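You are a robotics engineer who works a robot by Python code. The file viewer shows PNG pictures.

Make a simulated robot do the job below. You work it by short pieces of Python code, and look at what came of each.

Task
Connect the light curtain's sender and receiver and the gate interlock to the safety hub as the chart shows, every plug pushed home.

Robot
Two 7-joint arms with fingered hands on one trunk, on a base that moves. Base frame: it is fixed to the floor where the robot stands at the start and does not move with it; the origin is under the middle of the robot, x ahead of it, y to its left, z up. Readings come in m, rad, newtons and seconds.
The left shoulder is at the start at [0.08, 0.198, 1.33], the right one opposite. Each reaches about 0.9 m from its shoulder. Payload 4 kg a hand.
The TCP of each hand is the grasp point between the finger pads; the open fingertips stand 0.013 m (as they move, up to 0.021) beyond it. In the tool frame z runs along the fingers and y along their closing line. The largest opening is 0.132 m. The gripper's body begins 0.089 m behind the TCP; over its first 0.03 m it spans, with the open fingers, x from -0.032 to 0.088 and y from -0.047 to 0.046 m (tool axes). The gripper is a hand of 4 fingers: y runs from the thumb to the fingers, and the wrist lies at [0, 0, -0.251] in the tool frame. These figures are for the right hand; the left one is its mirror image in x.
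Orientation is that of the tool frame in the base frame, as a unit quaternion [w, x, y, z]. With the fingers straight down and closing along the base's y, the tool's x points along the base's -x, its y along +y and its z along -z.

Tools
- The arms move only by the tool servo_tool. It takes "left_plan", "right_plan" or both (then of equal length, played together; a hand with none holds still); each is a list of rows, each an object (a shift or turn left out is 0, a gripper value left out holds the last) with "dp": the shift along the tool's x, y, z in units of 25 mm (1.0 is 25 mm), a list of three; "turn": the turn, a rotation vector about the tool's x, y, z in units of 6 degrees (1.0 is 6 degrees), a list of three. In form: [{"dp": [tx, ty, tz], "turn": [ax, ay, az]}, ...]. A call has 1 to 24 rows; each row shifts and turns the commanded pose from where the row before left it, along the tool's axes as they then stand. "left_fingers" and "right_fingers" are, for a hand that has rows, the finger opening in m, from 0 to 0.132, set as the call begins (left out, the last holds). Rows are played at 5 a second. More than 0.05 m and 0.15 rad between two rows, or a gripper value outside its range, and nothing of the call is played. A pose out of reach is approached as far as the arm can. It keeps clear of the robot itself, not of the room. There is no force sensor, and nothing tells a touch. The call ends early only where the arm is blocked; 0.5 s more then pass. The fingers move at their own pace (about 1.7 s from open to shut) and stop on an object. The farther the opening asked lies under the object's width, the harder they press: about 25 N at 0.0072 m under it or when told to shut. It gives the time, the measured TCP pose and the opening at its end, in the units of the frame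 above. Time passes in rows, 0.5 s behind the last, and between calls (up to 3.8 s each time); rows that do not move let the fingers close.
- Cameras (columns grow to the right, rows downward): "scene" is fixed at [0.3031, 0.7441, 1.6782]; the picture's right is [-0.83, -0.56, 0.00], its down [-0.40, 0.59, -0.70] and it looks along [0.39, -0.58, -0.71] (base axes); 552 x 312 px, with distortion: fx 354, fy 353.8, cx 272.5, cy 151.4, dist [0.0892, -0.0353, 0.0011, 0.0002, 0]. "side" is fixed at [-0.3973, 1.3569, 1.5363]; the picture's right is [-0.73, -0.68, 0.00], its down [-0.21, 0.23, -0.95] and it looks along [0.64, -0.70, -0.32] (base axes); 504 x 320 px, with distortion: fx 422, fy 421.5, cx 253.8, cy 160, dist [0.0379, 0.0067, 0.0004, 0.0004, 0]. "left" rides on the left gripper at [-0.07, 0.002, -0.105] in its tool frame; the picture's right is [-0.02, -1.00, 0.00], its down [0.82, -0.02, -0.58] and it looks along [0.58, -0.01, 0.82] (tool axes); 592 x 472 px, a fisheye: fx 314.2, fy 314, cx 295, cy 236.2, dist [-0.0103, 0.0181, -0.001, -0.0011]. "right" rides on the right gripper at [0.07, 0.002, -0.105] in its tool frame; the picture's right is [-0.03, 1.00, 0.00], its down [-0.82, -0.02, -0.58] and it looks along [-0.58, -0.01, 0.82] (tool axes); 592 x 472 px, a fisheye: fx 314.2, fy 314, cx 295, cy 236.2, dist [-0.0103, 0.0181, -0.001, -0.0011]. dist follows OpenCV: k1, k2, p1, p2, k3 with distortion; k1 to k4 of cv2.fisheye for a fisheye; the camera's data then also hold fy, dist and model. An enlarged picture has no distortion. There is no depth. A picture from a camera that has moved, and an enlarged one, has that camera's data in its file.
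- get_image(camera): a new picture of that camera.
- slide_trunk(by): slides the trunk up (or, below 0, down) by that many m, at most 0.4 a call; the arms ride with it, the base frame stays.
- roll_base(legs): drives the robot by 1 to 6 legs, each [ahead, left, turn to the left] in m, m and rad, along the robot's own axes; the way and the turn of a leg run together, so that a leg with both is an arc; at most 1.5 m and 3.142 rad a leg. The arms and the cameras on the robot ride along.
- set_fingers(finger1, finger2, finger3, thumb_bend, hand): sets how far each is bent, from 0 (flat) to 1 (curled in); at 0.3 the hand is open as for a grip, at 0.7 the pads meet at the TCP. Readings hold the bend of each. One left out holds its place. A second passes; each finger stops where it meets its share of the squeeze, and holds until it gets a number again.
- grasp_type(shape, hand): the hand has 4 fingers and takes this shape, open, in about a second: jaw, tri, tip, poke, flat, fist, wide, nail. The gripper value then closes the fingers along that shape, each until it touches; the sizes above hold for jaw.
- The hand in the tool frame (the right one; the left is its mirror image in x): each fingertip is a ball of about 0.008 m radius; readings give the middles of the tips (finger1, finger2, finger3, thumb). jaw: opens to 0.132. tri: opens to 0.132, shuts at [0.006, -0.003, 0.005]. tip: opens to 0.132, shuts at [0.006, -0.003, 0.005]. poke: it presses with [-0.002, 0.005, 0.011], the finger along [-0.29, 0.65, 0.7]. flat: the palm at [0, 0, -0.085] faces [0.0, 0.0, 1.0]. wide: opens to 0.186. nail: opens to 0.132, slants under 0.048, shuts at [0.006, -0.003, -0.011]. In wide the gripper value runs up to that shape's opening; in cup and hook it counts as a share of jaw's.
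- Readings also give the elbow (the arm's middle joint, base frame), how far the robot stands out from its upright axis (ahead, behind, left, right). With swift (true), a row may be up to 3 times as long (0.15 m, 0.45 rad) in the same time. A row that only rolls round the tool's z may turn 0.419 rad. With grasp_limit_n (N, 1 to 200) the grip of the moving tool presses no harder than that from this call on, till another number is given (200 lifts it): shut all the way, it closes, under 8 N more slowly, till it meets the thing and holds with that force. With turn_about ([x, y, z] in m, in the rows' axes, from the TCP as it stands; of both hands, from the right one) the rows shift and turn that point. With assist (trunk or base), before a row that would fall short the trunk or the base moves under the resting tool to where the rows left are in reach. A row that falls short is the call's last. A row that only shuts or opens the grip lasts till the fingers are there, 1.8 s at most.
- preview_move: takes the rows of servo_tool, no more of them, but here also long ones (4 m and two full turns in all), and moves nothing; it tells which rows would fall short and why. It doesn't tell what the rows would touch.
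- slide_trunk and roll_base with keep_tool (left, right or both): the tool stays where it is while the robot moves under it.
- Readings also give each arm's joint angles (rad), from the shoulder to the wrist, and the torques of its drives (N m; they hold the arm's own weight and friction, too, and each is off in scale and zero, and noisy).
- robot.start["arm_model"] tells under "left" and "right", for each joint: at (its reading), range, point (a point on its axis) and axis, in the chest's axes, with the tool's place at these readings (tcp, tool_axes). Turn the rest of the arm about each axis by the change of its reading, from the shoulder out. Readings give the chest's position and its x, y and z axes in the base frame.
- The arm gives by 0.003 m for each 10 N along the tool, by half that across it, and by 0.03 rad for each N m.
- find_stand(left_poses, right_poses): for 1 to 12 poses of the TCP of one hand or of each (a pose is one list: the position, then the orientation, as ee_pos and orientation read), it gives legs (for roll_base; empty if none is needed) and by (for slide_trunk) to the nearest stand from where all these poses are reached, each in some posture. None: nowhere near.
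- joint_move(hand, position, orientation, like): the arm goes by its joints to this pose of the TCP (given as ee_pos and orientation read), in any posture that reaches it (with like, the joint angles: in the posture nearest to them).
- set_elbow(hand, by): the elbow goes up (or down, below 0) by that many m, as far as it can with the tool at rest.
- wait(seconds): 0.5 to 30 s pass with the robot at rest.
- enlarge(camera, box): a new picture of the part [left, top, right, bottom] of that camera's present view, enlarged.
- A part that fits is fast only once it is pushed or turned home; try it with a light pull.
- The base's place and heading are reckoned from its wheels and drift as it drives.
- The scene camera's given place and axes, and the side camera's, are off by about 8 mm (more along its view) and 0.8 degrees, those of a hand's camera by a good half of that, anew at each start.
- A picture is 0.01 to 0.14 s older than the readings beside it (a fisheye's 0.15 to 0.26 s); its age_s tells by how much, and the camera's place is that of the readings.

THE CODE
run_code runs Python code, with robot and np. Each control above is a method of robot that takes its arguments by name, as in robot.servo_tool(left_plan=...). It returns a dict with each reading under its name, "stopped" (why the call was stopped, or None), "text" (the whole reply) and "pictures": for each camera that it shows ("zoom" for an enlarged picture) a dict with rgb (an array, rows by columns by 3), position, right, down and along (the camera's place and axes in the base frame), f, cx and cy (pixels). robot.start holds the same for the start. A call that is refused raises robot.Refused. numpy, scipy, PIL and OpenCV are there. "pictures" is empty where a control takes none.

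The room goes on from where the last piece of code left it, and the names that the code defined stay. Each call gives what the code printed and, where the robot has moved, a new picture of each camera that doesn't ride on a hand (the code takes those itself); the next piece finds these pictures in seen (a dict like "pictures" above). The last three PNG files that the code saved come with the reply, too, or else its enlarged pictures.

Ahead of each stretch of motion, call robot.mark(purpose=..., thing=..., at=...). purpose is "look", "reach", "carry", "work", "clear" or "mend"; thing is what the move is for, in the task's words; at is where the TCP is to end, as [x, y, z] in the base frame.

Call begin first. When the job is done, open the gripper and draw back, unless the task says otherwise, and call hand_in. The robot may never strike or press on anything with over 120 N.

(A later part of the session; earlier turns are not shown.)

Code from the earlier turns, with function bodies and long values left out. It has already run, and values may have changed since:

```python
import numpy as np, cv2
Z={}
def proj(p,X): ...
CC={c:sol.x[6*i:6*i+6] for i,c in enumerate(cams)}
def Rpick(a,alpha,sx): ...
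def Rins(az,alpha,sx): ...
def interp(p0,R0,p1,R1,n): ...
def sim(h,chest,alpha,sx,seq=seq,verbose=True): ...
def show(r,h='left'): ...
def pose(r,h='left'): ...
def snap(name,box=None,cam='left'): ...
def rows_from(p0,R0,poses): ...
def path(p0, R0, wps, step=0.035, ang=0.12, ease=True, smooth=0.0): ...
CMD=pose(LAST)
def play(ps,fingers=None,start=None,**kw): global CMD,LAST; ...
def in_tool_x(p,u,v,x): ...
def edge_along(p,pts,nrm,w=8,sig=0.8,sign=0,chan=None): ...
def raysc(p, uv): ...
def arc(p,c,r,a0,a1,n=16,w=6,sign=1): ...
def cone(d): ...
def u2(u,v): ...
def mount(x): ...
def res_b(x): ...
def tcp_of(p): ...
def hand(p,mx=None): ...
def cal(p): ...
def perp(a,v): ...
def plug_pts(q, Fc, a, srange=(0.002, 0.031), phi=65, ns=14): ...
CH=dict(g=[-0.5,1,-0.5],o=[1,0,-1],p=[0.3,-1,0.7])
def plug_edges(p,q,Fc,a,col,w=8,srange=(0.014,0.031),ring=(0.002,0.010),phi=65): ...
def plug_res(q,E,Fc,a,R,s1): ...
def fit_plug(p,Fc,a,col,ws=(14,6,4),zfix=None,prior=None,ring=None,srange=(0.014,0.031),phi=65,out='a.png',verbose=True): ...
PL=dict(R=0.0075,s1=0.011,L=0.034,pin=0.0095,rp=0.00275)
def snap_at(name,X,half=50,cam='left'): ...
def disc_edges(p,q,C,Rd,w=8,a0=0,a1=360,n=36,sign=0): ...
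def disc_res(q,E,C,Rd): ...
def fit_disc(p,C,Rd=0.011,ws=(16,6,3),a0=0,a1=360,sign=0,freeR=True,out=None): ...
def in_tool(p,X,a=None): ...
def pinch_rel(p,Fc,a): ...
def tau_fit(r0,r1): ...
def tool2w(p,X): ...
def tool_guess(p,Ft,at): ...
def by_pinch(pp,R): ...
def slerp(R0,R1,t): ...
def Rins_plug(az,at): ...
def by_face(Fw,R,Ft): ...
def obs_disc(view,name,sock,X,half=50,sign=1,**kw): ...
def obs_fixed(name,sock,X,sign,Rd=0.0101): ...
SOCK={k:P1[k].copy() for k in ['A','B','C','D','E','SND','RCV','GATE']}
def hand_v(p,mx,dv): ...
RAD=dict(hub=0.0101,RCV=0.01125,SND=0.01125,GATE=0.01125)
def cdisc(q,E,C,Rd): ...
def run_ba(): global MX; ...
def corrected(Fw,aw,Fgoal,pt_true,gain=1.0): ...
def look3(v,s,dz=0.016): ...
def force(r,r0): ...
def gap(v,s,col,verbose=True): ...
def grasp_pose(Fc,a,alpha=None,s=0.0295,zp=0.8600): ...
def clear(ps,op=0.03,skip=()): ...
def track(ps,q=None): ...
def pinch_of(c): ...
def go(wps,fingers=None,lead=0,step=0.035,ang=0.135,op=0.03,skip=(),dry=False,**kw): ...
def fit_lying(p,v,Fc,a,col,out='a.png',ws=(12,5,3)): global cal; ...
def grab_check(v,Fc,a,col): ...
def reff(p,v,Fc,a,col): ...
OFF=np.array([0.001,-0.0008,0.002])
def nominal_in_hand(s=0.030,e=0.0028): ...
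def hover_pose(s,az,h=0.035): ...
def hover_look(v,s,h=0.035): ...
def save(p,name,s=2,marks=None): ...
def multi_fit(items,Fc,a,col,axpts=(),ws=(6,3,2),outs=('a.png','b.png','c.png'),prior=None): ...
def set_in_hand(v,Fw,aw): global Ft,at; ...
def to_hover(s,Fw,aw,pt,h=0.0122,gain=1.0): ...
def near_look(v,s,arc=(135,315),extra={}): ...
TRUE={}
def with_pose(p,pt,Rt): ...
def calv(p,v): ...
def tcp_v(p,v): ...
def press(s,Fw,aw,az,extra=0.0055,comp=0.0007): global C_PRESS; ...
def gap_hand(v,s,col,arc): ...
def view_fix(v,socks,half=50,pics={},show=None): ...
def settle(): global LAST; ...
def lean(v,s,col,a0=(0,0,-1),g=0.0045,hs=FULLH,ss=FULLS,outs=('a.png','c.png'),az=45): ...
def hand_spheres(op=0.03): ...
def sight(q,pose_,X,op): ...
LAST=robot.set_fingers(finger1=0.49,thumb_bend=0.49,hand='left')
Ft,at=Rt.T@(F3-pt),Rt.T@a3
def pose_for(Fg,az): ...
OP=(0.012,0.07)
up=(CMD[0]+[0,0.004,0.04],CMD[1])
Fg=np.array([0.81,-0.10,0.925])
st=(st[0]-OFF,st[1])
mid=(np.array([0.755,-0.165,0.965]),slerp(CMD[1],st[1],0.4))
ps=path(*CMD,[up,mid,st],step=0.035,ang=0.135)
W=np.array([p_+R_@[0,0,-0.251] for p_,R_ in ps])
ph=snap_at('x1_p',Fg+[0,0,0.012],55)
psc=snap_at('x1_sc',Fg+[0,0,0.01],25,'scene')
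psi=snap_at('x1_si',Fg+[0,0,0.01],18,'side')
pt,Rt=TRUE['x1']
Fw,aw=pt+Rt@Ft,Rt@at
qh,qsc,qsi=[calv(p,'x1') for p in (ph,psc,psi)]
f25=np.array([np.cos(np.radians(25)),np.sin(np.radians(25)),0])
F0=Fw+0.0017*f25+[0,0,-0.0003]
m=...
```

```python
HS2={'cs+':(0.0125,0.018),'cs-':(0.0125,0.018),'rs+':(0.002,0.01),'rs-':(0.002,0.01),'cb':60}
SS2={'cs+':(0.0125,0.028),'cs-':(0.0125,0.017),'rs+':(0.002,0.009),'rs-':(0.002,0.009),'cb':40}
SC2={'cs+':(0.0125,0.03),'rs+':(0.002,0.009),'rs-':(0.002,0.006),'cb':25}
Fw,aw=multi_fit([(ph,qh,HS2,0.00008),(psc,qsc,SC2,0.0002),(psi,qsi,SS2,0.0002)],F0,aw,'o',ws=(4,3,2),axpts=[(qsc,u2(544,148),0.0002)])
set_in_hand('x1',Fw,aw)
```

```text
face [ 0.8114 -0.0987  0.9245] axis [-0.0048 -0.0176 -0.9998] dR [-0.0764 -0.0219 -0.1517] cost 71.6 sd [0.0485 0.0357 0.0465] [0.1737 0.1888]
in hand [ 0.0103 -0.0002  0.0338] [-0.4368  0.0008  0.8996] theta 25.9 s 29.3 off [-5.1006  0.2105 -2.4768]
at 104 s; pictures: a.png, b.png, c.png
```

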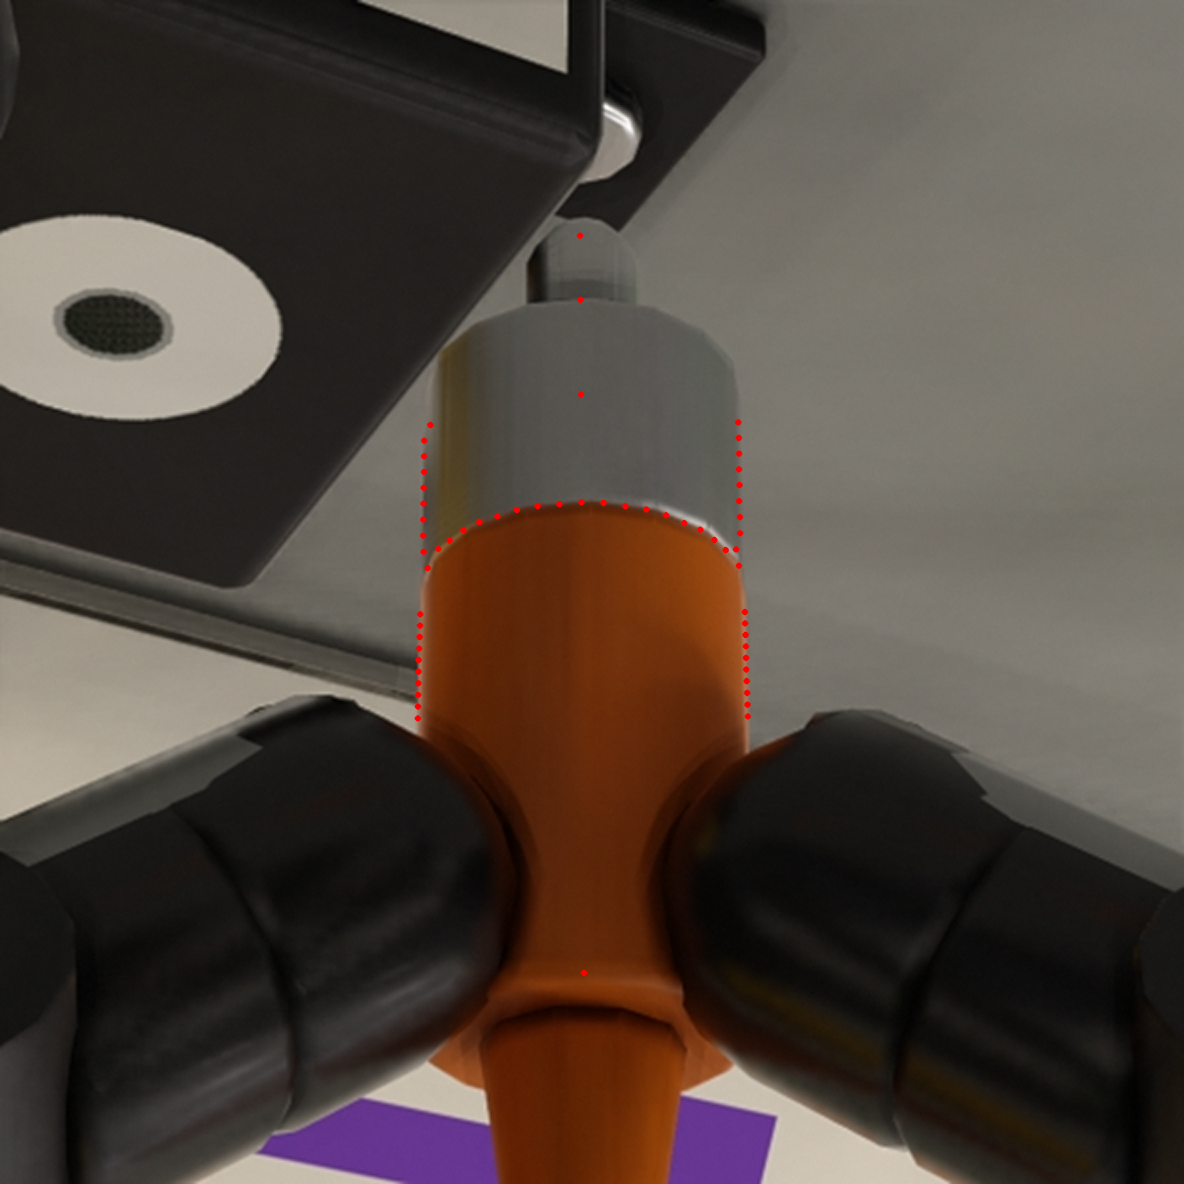

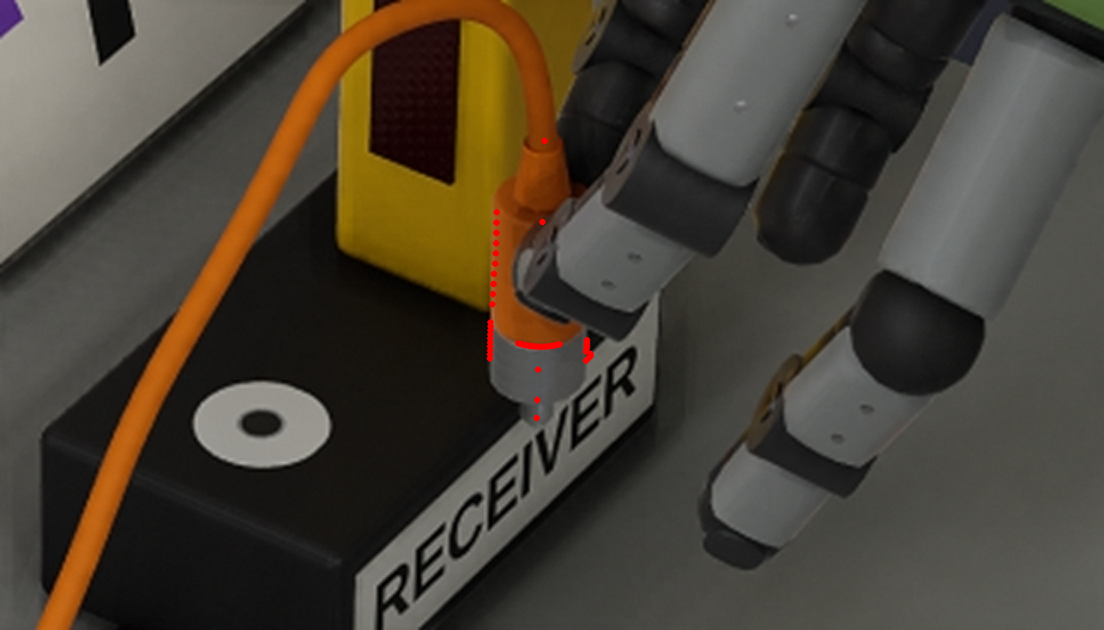

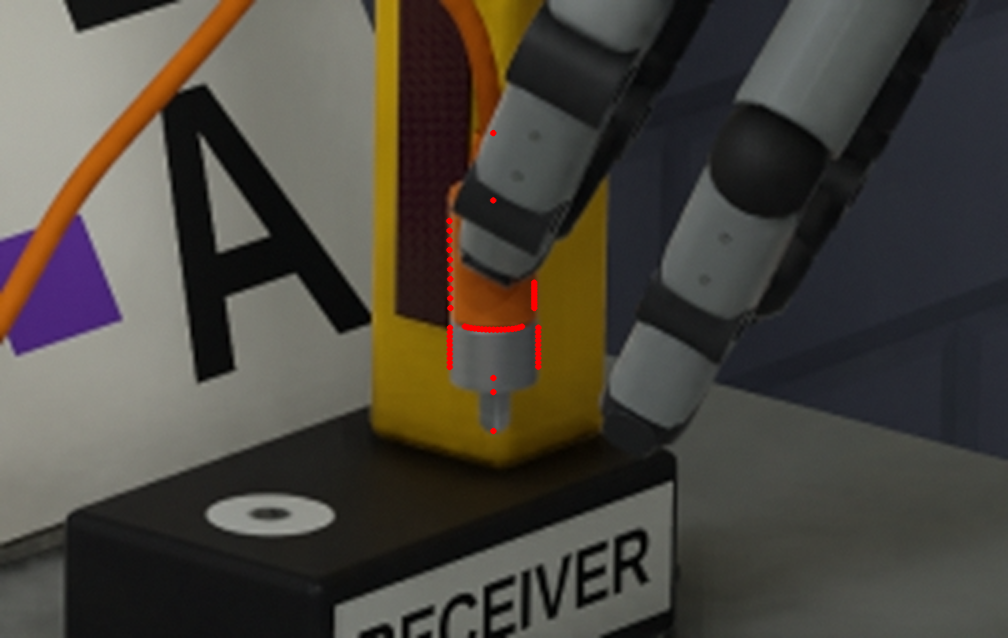

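```python
AZ=-30; fin=pose_for(SOCK['RCV']+[0,0,0.0128],AZ); fin=(fin[0]-np.array([0.0003,0.0,0.002]),fin[1]); f2=(fin[0]+[-0.003,0.002,0.011],fin[1])
ps=path(*CMD,[f2,fin],step=0.02,ang=0.12)+[fin]; print(len(ps),clear([(p_+OFF,R_) for p_,R_ in ps],OP))
robot.mark(purpose='carry',thing='orange plug to the receiver',at=fin[0].tolist())
r=play(ps); print(r['left_bend'],r['left_fingertips']); R_free=r
Fw,aw,pt=near_look('x2','RCV',arc=(135+AZ-45,315+AZ-45))
```

```text
11 {'rcv': (np.float64(25.7), 9, [-0.018, 0.043, 0.005]), 'rcvpost': (np.float64(15.4), 9, [0.018, 0.03, -0.009])}
t 106.9 stopped None pos [ 0.8477 -0.0941  0.926 ] err mm [ 1.9 -1.1  3.9] rot err deg [-0.05  0.1   0.15] w 0.0574
   q [-0.515, 0.033, 0.974, 0.85, 0.513, -1.679, -1.068] tau [0.05, 19.78, 11.37, 7.2, -0.14, 0.38, -0.12] chest [0.2637, -0.0041, 1.3275]
[0.57, 0.69, 0.69, 0.49] [[-0.0181, 0.03, 0.0061], [0.018, 0.0105, 0.0044], [0.0174, -0.0104, 0.0046], [-0.0182, -0.0434, 0.0061]]
disc [ 0.8681 -0.1064  0.885 ] R mm 11.126 rms mm 0.029
view x2 [-0.978   1.4889  0.2129] [0.0087 0.0007 0.0009] cost 5.4 true-cmd [0.7188 0.6863 2.9998]
pred [0.0004 0.0006 0.0138] [ 0.0001 -0.003  -1.    ]
at 107 s; pictures: scene, side, a.png, b.png, c.png
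```

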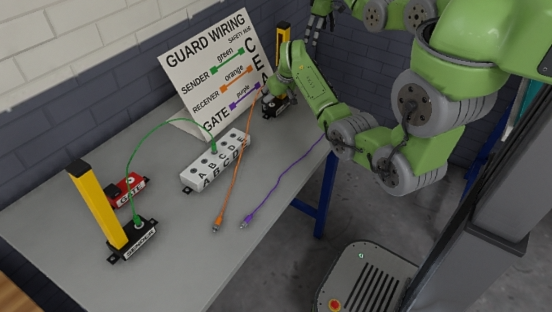

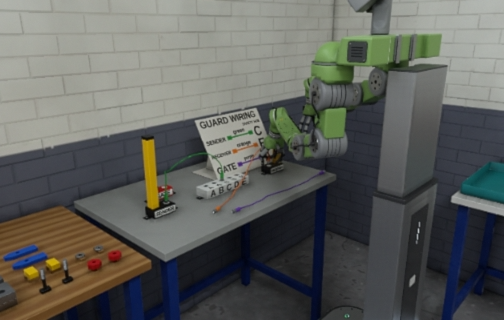

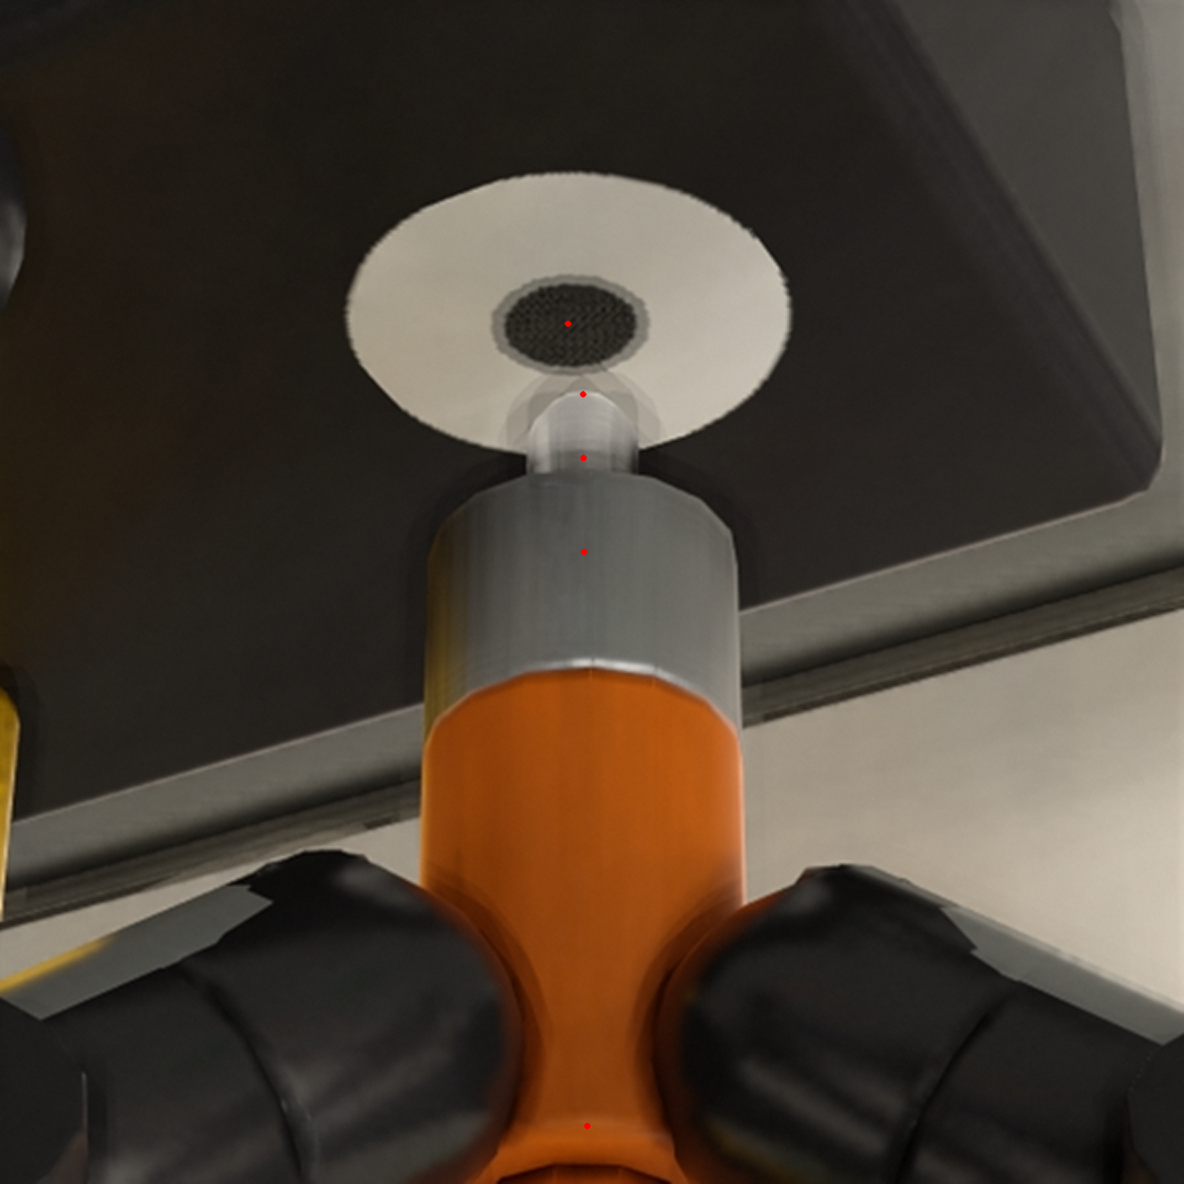

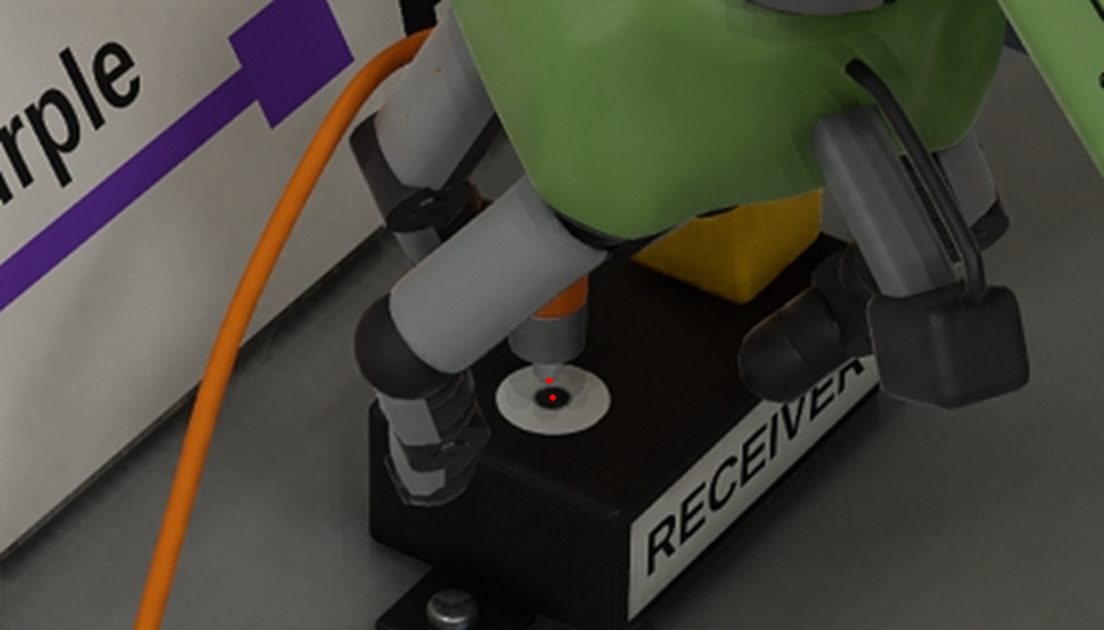

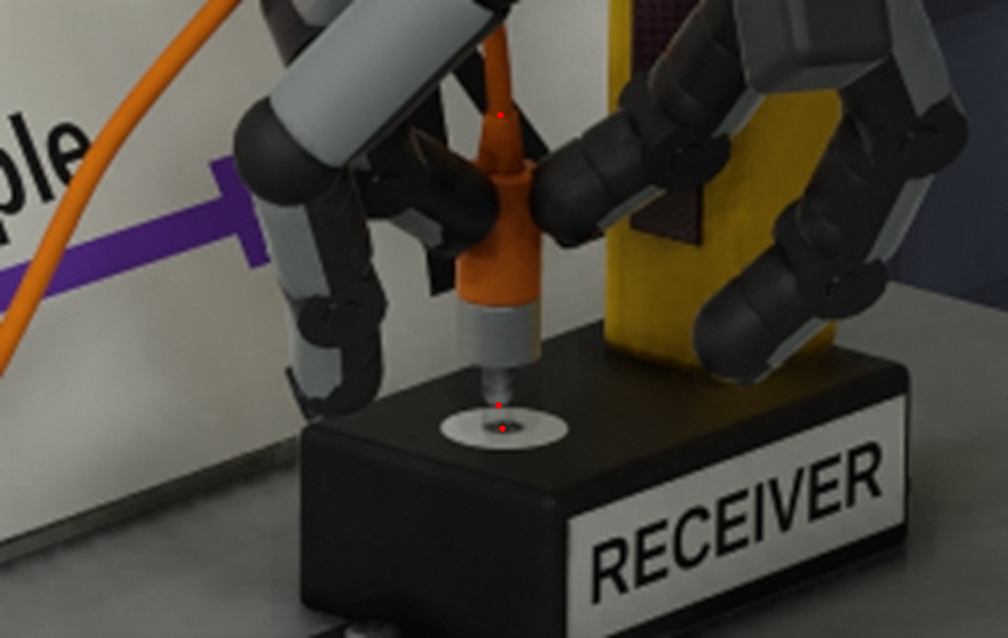

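```python
ph,psc,psi=Z['x2_p'],Z['x2_sc'],Z['x2_si']; qh,qsc,qsi=[calv(p,'x2') for p in (ph,psc,psi)]
fR=np.array([np.cos(np.radians(AZ)),np.sin(np.radians(AZ)),0]); lR=np.array([-fR[1],fR[0],0]); BR=np.array([fR,lR,[0,0,1]])
SS3={'cs+':(0.0125,0.017),'cs-':(0.0125,0.02),'rs+':(0.002,0.009),'rs-':(0.002,0.009),'cb':45}
SC3={'cs-':(0.0125,0.018),'rs+':(0.001,0.005),'rs-':(0.002,0.009),'cb':20}
HS3=dict(HS2); 
Fw2,aw2=multi_fit([(ph,qh,HS3,0.00008),(psc,qsc,SC3,0.0002),(psi,qsi,SS3,0.0002)],Fw+0.0012*fR,aw,'o',ws=(5,3,2),axpts=[(qsi,u2(500,116),0.0002)])
print('face rel socket [fwd,left,up]',BR@(Fw2-SOCK['RCV'])*1e3,'lean',np.degrees(-(BR@aw2)[:2]))
old=(Ft,at); set_in_hand('x2',Fw2,aw2)
```

```text
face [ 0.868  -0.1046  0.8992] axis [-0.003   0.0051 -1.    ] dR [-0.0571 -0.0336 -0.1027] cost 54.0 sd [0.1278 0.084  0.0894] [0.1883 0.6181]
face rel socket [fwd,left,up] [ 0.7376  0.7295 13.8438] lean [ 0.293 -0.169]
in hand [ 0.0109 -0.0001  0.0341] [-0.4428 -0.0047  0.8966] theta 26.3 s 29.2 off [-5.8669  0.0022 -2.8976]
at 107 s; pictures: a.png, b.png, c.png
```

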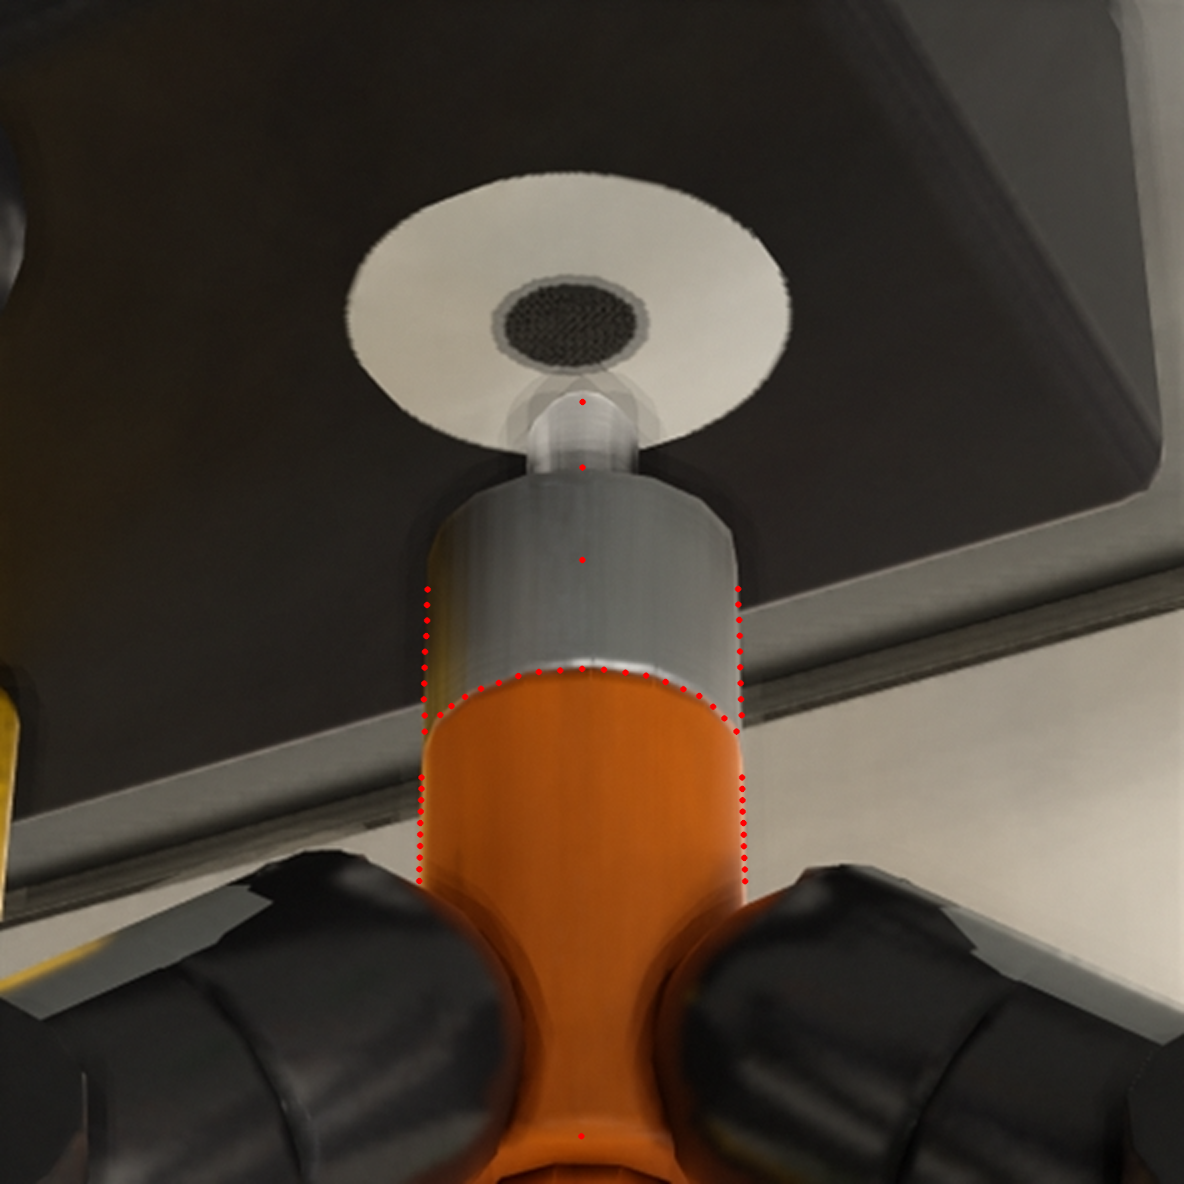

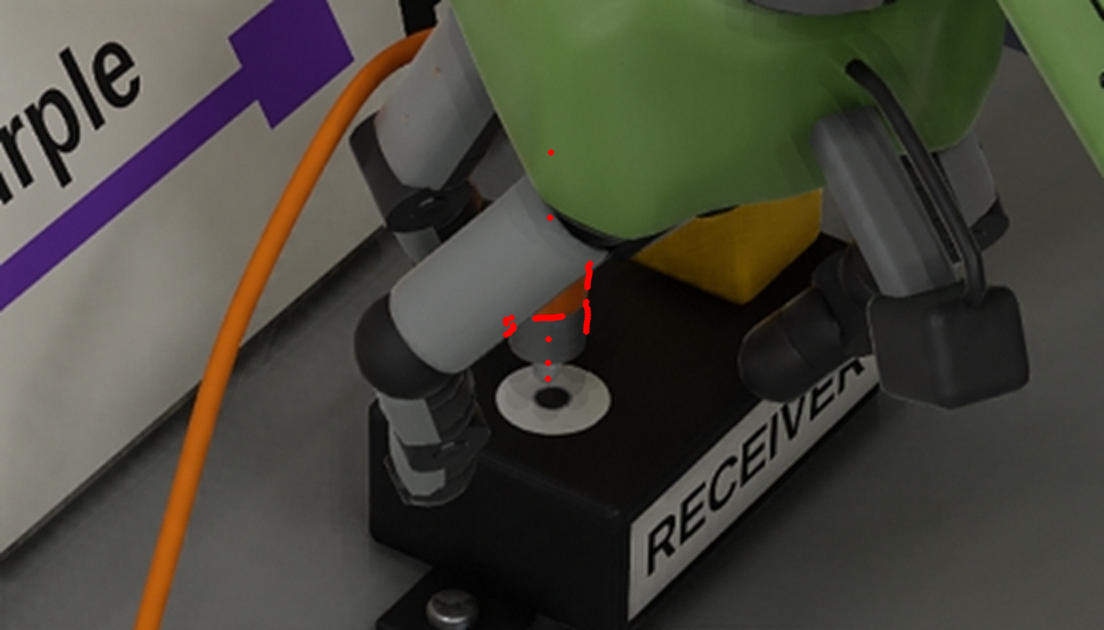

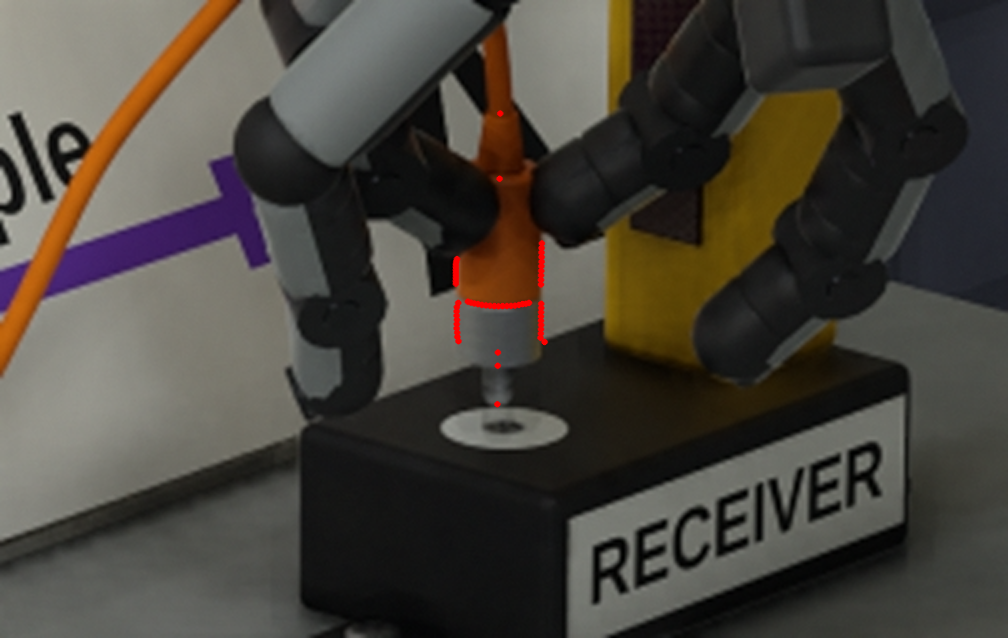

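```python
robot.mark(purpose='work',thing='orange plug into the receiver',at=(CMD[0]+[0,0,-0.011]).tolist())
c0,Rr=CMD; d=-0.0009*fR-0.00068*lR
ps=[(c0+d*1.0+[0,0,-0.002],Rr),(c0+d+[0,0,-0.0045],Rr),(c0+d+[0,0,-0.007],Rr),(c0+d-0.0001*fR+[0,0,-0.0095],Rr),(c0+d-0.0002*fR+[0,0,-0.0115],Rr)]
r=play(ps+[ps[-1]]); print(r['left_bend'],r['left_fingertips'],'F',force(r,R_free))
ARC=(130+AZ-45,320+AZ-45)
look3('x3','RCV'); gap('x3','RCV','o'); g=gap_hand('x3','RCV','o',ARC); Fw,aw=lean('x3','RCV','o',g=g,hs=HS2,ss=SS3,az=AZ)
```

```text
t 108.2 stopped None pos [ 0.8459 -0.0946  0.9169] err mm [ 1.4 -1.6  6.3] rot err deg [-0.04 -0.28  0.16] w 0.0574
   q [-0.518, 0.03, 0.956, 0.852, 0.496, -1.649, -1.077] tau [0.58, 13.57, 8.5, 4.62, -0.03, -0.1, -0.18] chest [0.263, -0.0046, 1.3274]
[0.57, 0.69, 0.69, 0.49] [[-0.0181, 0.03, 0.0061], [0.0182, 0.01, 0.0055], [0.0191, -0.0098, 0.0043], [-0.0182, -0.0434, 0.0061]] F [-0.5044  0.6396  7.1409]
x3 face over socket, mm (scene, side): [np.float64(5.61), np.float64(6.33)]
disc [ 0.8688 -0.1061  0.8861] R mm 11.126 rms mm 0.021
view x3 [-1.7075  1.2291 -0.7779] [0.0015 0.0022 0.001 ] cost 4.3 true-cmd [0.6235 0.0188 5.8789]
gap by hand camera mm 3.24
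face [ 0.8661 -0.1045  0.8917] axis [-0.0039  0.0234 -0.9997] dR [-0.0468 -0.1239] cost 22.7 sd [0.1772 0.1043 0.11  ] [0.1981 0.8663]
[fwd,left,up] mm: face [-0.9236 -0.1149  6.3143] lean deg [ 0.8644 -1.0479] pinch [-5.9806 -0.7726 34.9619] s 28.6 pinch-axis [-5.4881 -0.1351  0.0804]
at 108 s; pictures: scene, side, b.png, a.png, c.png
```

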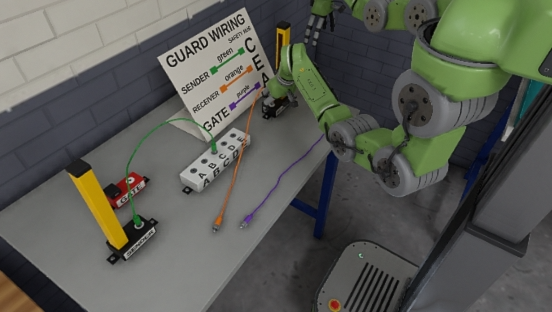

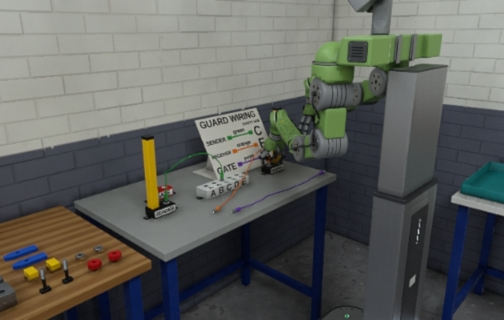

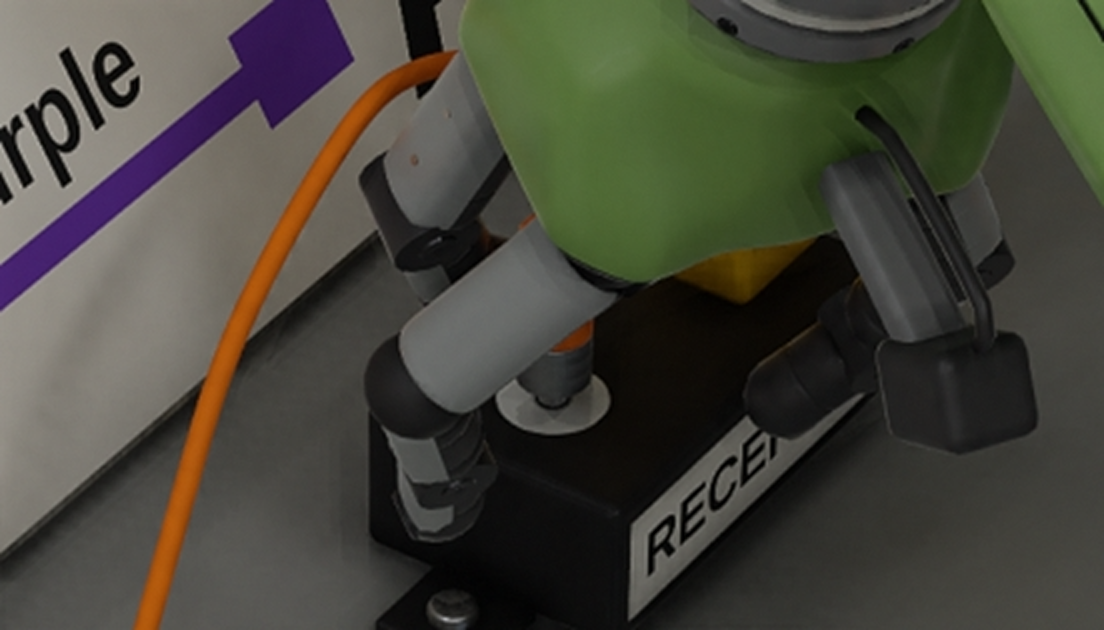

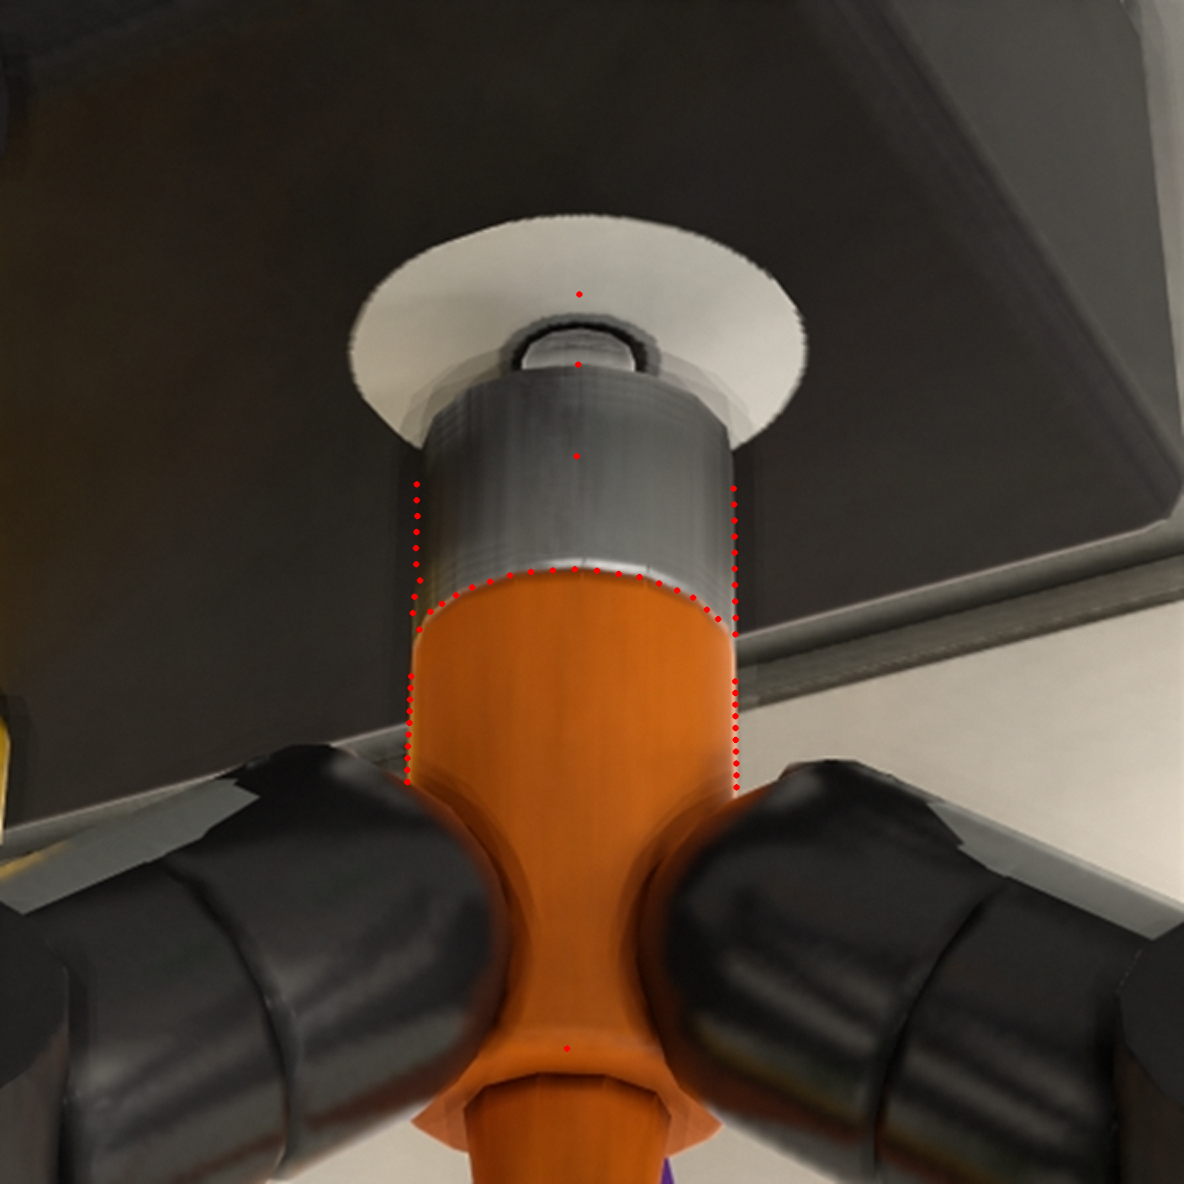

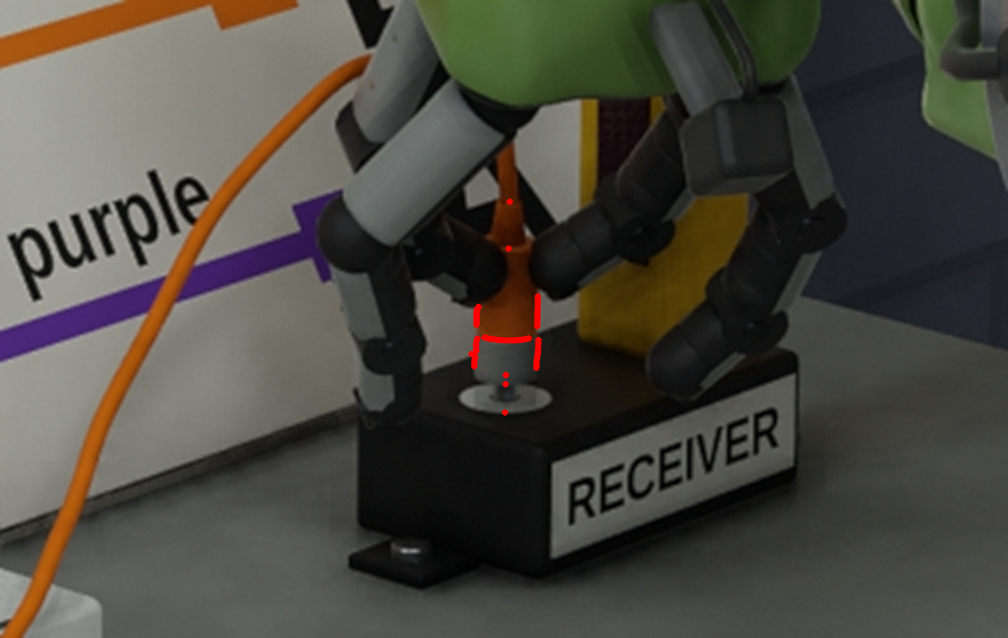

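```python
c0,Rr=CMD
ps=[(c0+0.0004*lR+[0,0,-0.0012],Rr),(c0+0.0005*lR-0.0002*fR+[0,0,-0.0022],Rr)]
r=play(ps+[ps[-1]]); print(r['left_bend'],r['left_fingertips'],'F',force(r,R_free))
def gap_hand(v,s,col,arc,h=0.001):
    p=Z[v+'_p']; view_fix(v,{s:dict(a0=arc[0],a1=arc[1])},pics={s:p}); q=calv(p,v)
    for w in (40,10,3):
        m=plug_pts(q,SOCK[s]+[0,0,h],np.array([0,0,-1.]),phi=40); e,st=edge_along(p,*m['cb'],w=w,sign=1,chan=CH[col])
        n=m['cb'][1]; h+=np.median(((e-m['cb'][0])*n).sum(1)/(n*n).sum(1))*1e-4
    print('gap by hand camera mm',round(h*1e3,2)); return h
def lean2(v,s,col,g,hs,ss,az,outs=('a.png','c.png')):
    # plug known to be in the hole: its axis passes through the socket's centre
    ph,psi=Z[v+'_p'],Z[v+'_si']; qh,qsi=calv(ph,v),calv(psi,v)
    pri=lambda F_,a_:((F_+a_*(F_[2]-SOCK[s][2]+0.002)-SOCK[s])[:2]/0.0001)
    Fw,aw=multi_fit([(ph,qh,hs,0.00008),(psi,qsi,ss,0.0002)],SOCK[s]+[0,0,g],np.array([0,0,-1.]),col,ws=(8,4,2),outs=outs,prior=pri)
    pt,Rt=TRUE[v]; T=np.array(LAST['left_fingertips']); pw=pt+Rt@((T[1]+T[2])/2); sP=-(pw-Fw)@aw; X=Fw-sP*aw
    B=np.array([[np.cos(np.radians(az)),np.sin(np.radians(az)),0],[-np.sin(np.radians(az)),np.cos(np.radians(az)),0],[0,0,1]])
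    print('[fwd,left,up] mm: face',B@(Fw-SOCK[s])*1e3,'lean deg',np.degrees(-(B@aw)[:2]),'pinch',B@(pw-SOCK[s])*1e3,'s',round(sP*1e3,1),'pinch-axis',B@(pw-X)*1e3)
    return Fw,aw,pw
# local trim of the side camera on the receiver's disc (plug absent in x1 picture)
p=Z['x1_si']; C,Rd,E=fit_disc(p,SOCK['RCV'],RAD['RCV'],ws=(4,3,2),sign=-1,freeR=False); print('side disc px offset',proj(cal(p),C)-proj(cal(p),SOCK['RCV']),(C-SOCK['RCV'])*1e3)
print(CC)
look3('x4','RCV'); gap('x4','RCV','o'); g=gap_hand('x4','RCV','o',ARC,0.005); Fw,aw,pw=lean2('x4','RCV','o',g,HS2,SS3,AZ)
```

```text
t 108.9 stopped None pos [ 0.8462 -0.0928  0.9162] err mm [ 1.6 -0.3  7.8] rot err deg [-0.23 -0.58  0.16] w 0.0574
   q [-0.518, 0.028, 0.956, 0.853, 0.494, -1.644, -1.079] tau [0.42, 13.09, 7.63, 4.17, -0.08, -0.16, -0.2] chest [0.2626, -0.0046, 1.3274]
[0.57, 0.69, 0.69, 0.49] [[-0.0181, 0.03, 0.0061], [0.0182, 0.01, 0.0055], [0.0191, -0.0098, 0.0043], [-0.0182, -0.0434, 0.0061]] F [-1.0557  0.829   8.5213]
disc [ 0.8679 -0.1064  0.8852] R mm 11.126 rms mm 0.043
side disc px offset [ 1.0557 -1.1445] [ 0.8799 -1.5703 -0.1713]
{'scene': array([ 0.0049, -0.0108, -0.0086, -0.0091,  0.0092, -0.0021]), 'side': array([-0.0091,  0.0072,  0.006 , -0.0049, -0.0075,  0.0051]), 'right': array([-0.0007, -0.0029,  0.0029,  0.002 , -0.0043,  0.0012])}
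x4 face over socket, mm (scene, side): [np.float64(4.79), np.float64(5.79)]
disc [ 0.869  -0.1065  0.8854] R mm 11.126 rms mm 0.02
view x4 [-1.8736  1.6398 -0.162 ] [0.0063 0.0012 0.0002] cost 3.9 true-cmd [ 0.2917 -0.1043  7.6162]
gap by hand camera mm 5.41
face [ 0.8666 -0.1047  0.8916] axis [ 0.0425 -0.0086 -0.9991] dR [-0.0495 -0.1186] cost 31.3 sd [0.0853 0.0536 0.1065] [0.1528 0.475 ]
[fwd,left,up] mm: face [-0.4539 -0.0827  6.2358] lean deg [-2.358  -0.7892] pinch [-6.4177 -0.5405 34.5538] s 28.5 pinch-axis [-4.7891 -0.0647 -0.1982]
at 109 s; pictures: scene, side, b.png, a.png, c.png
```

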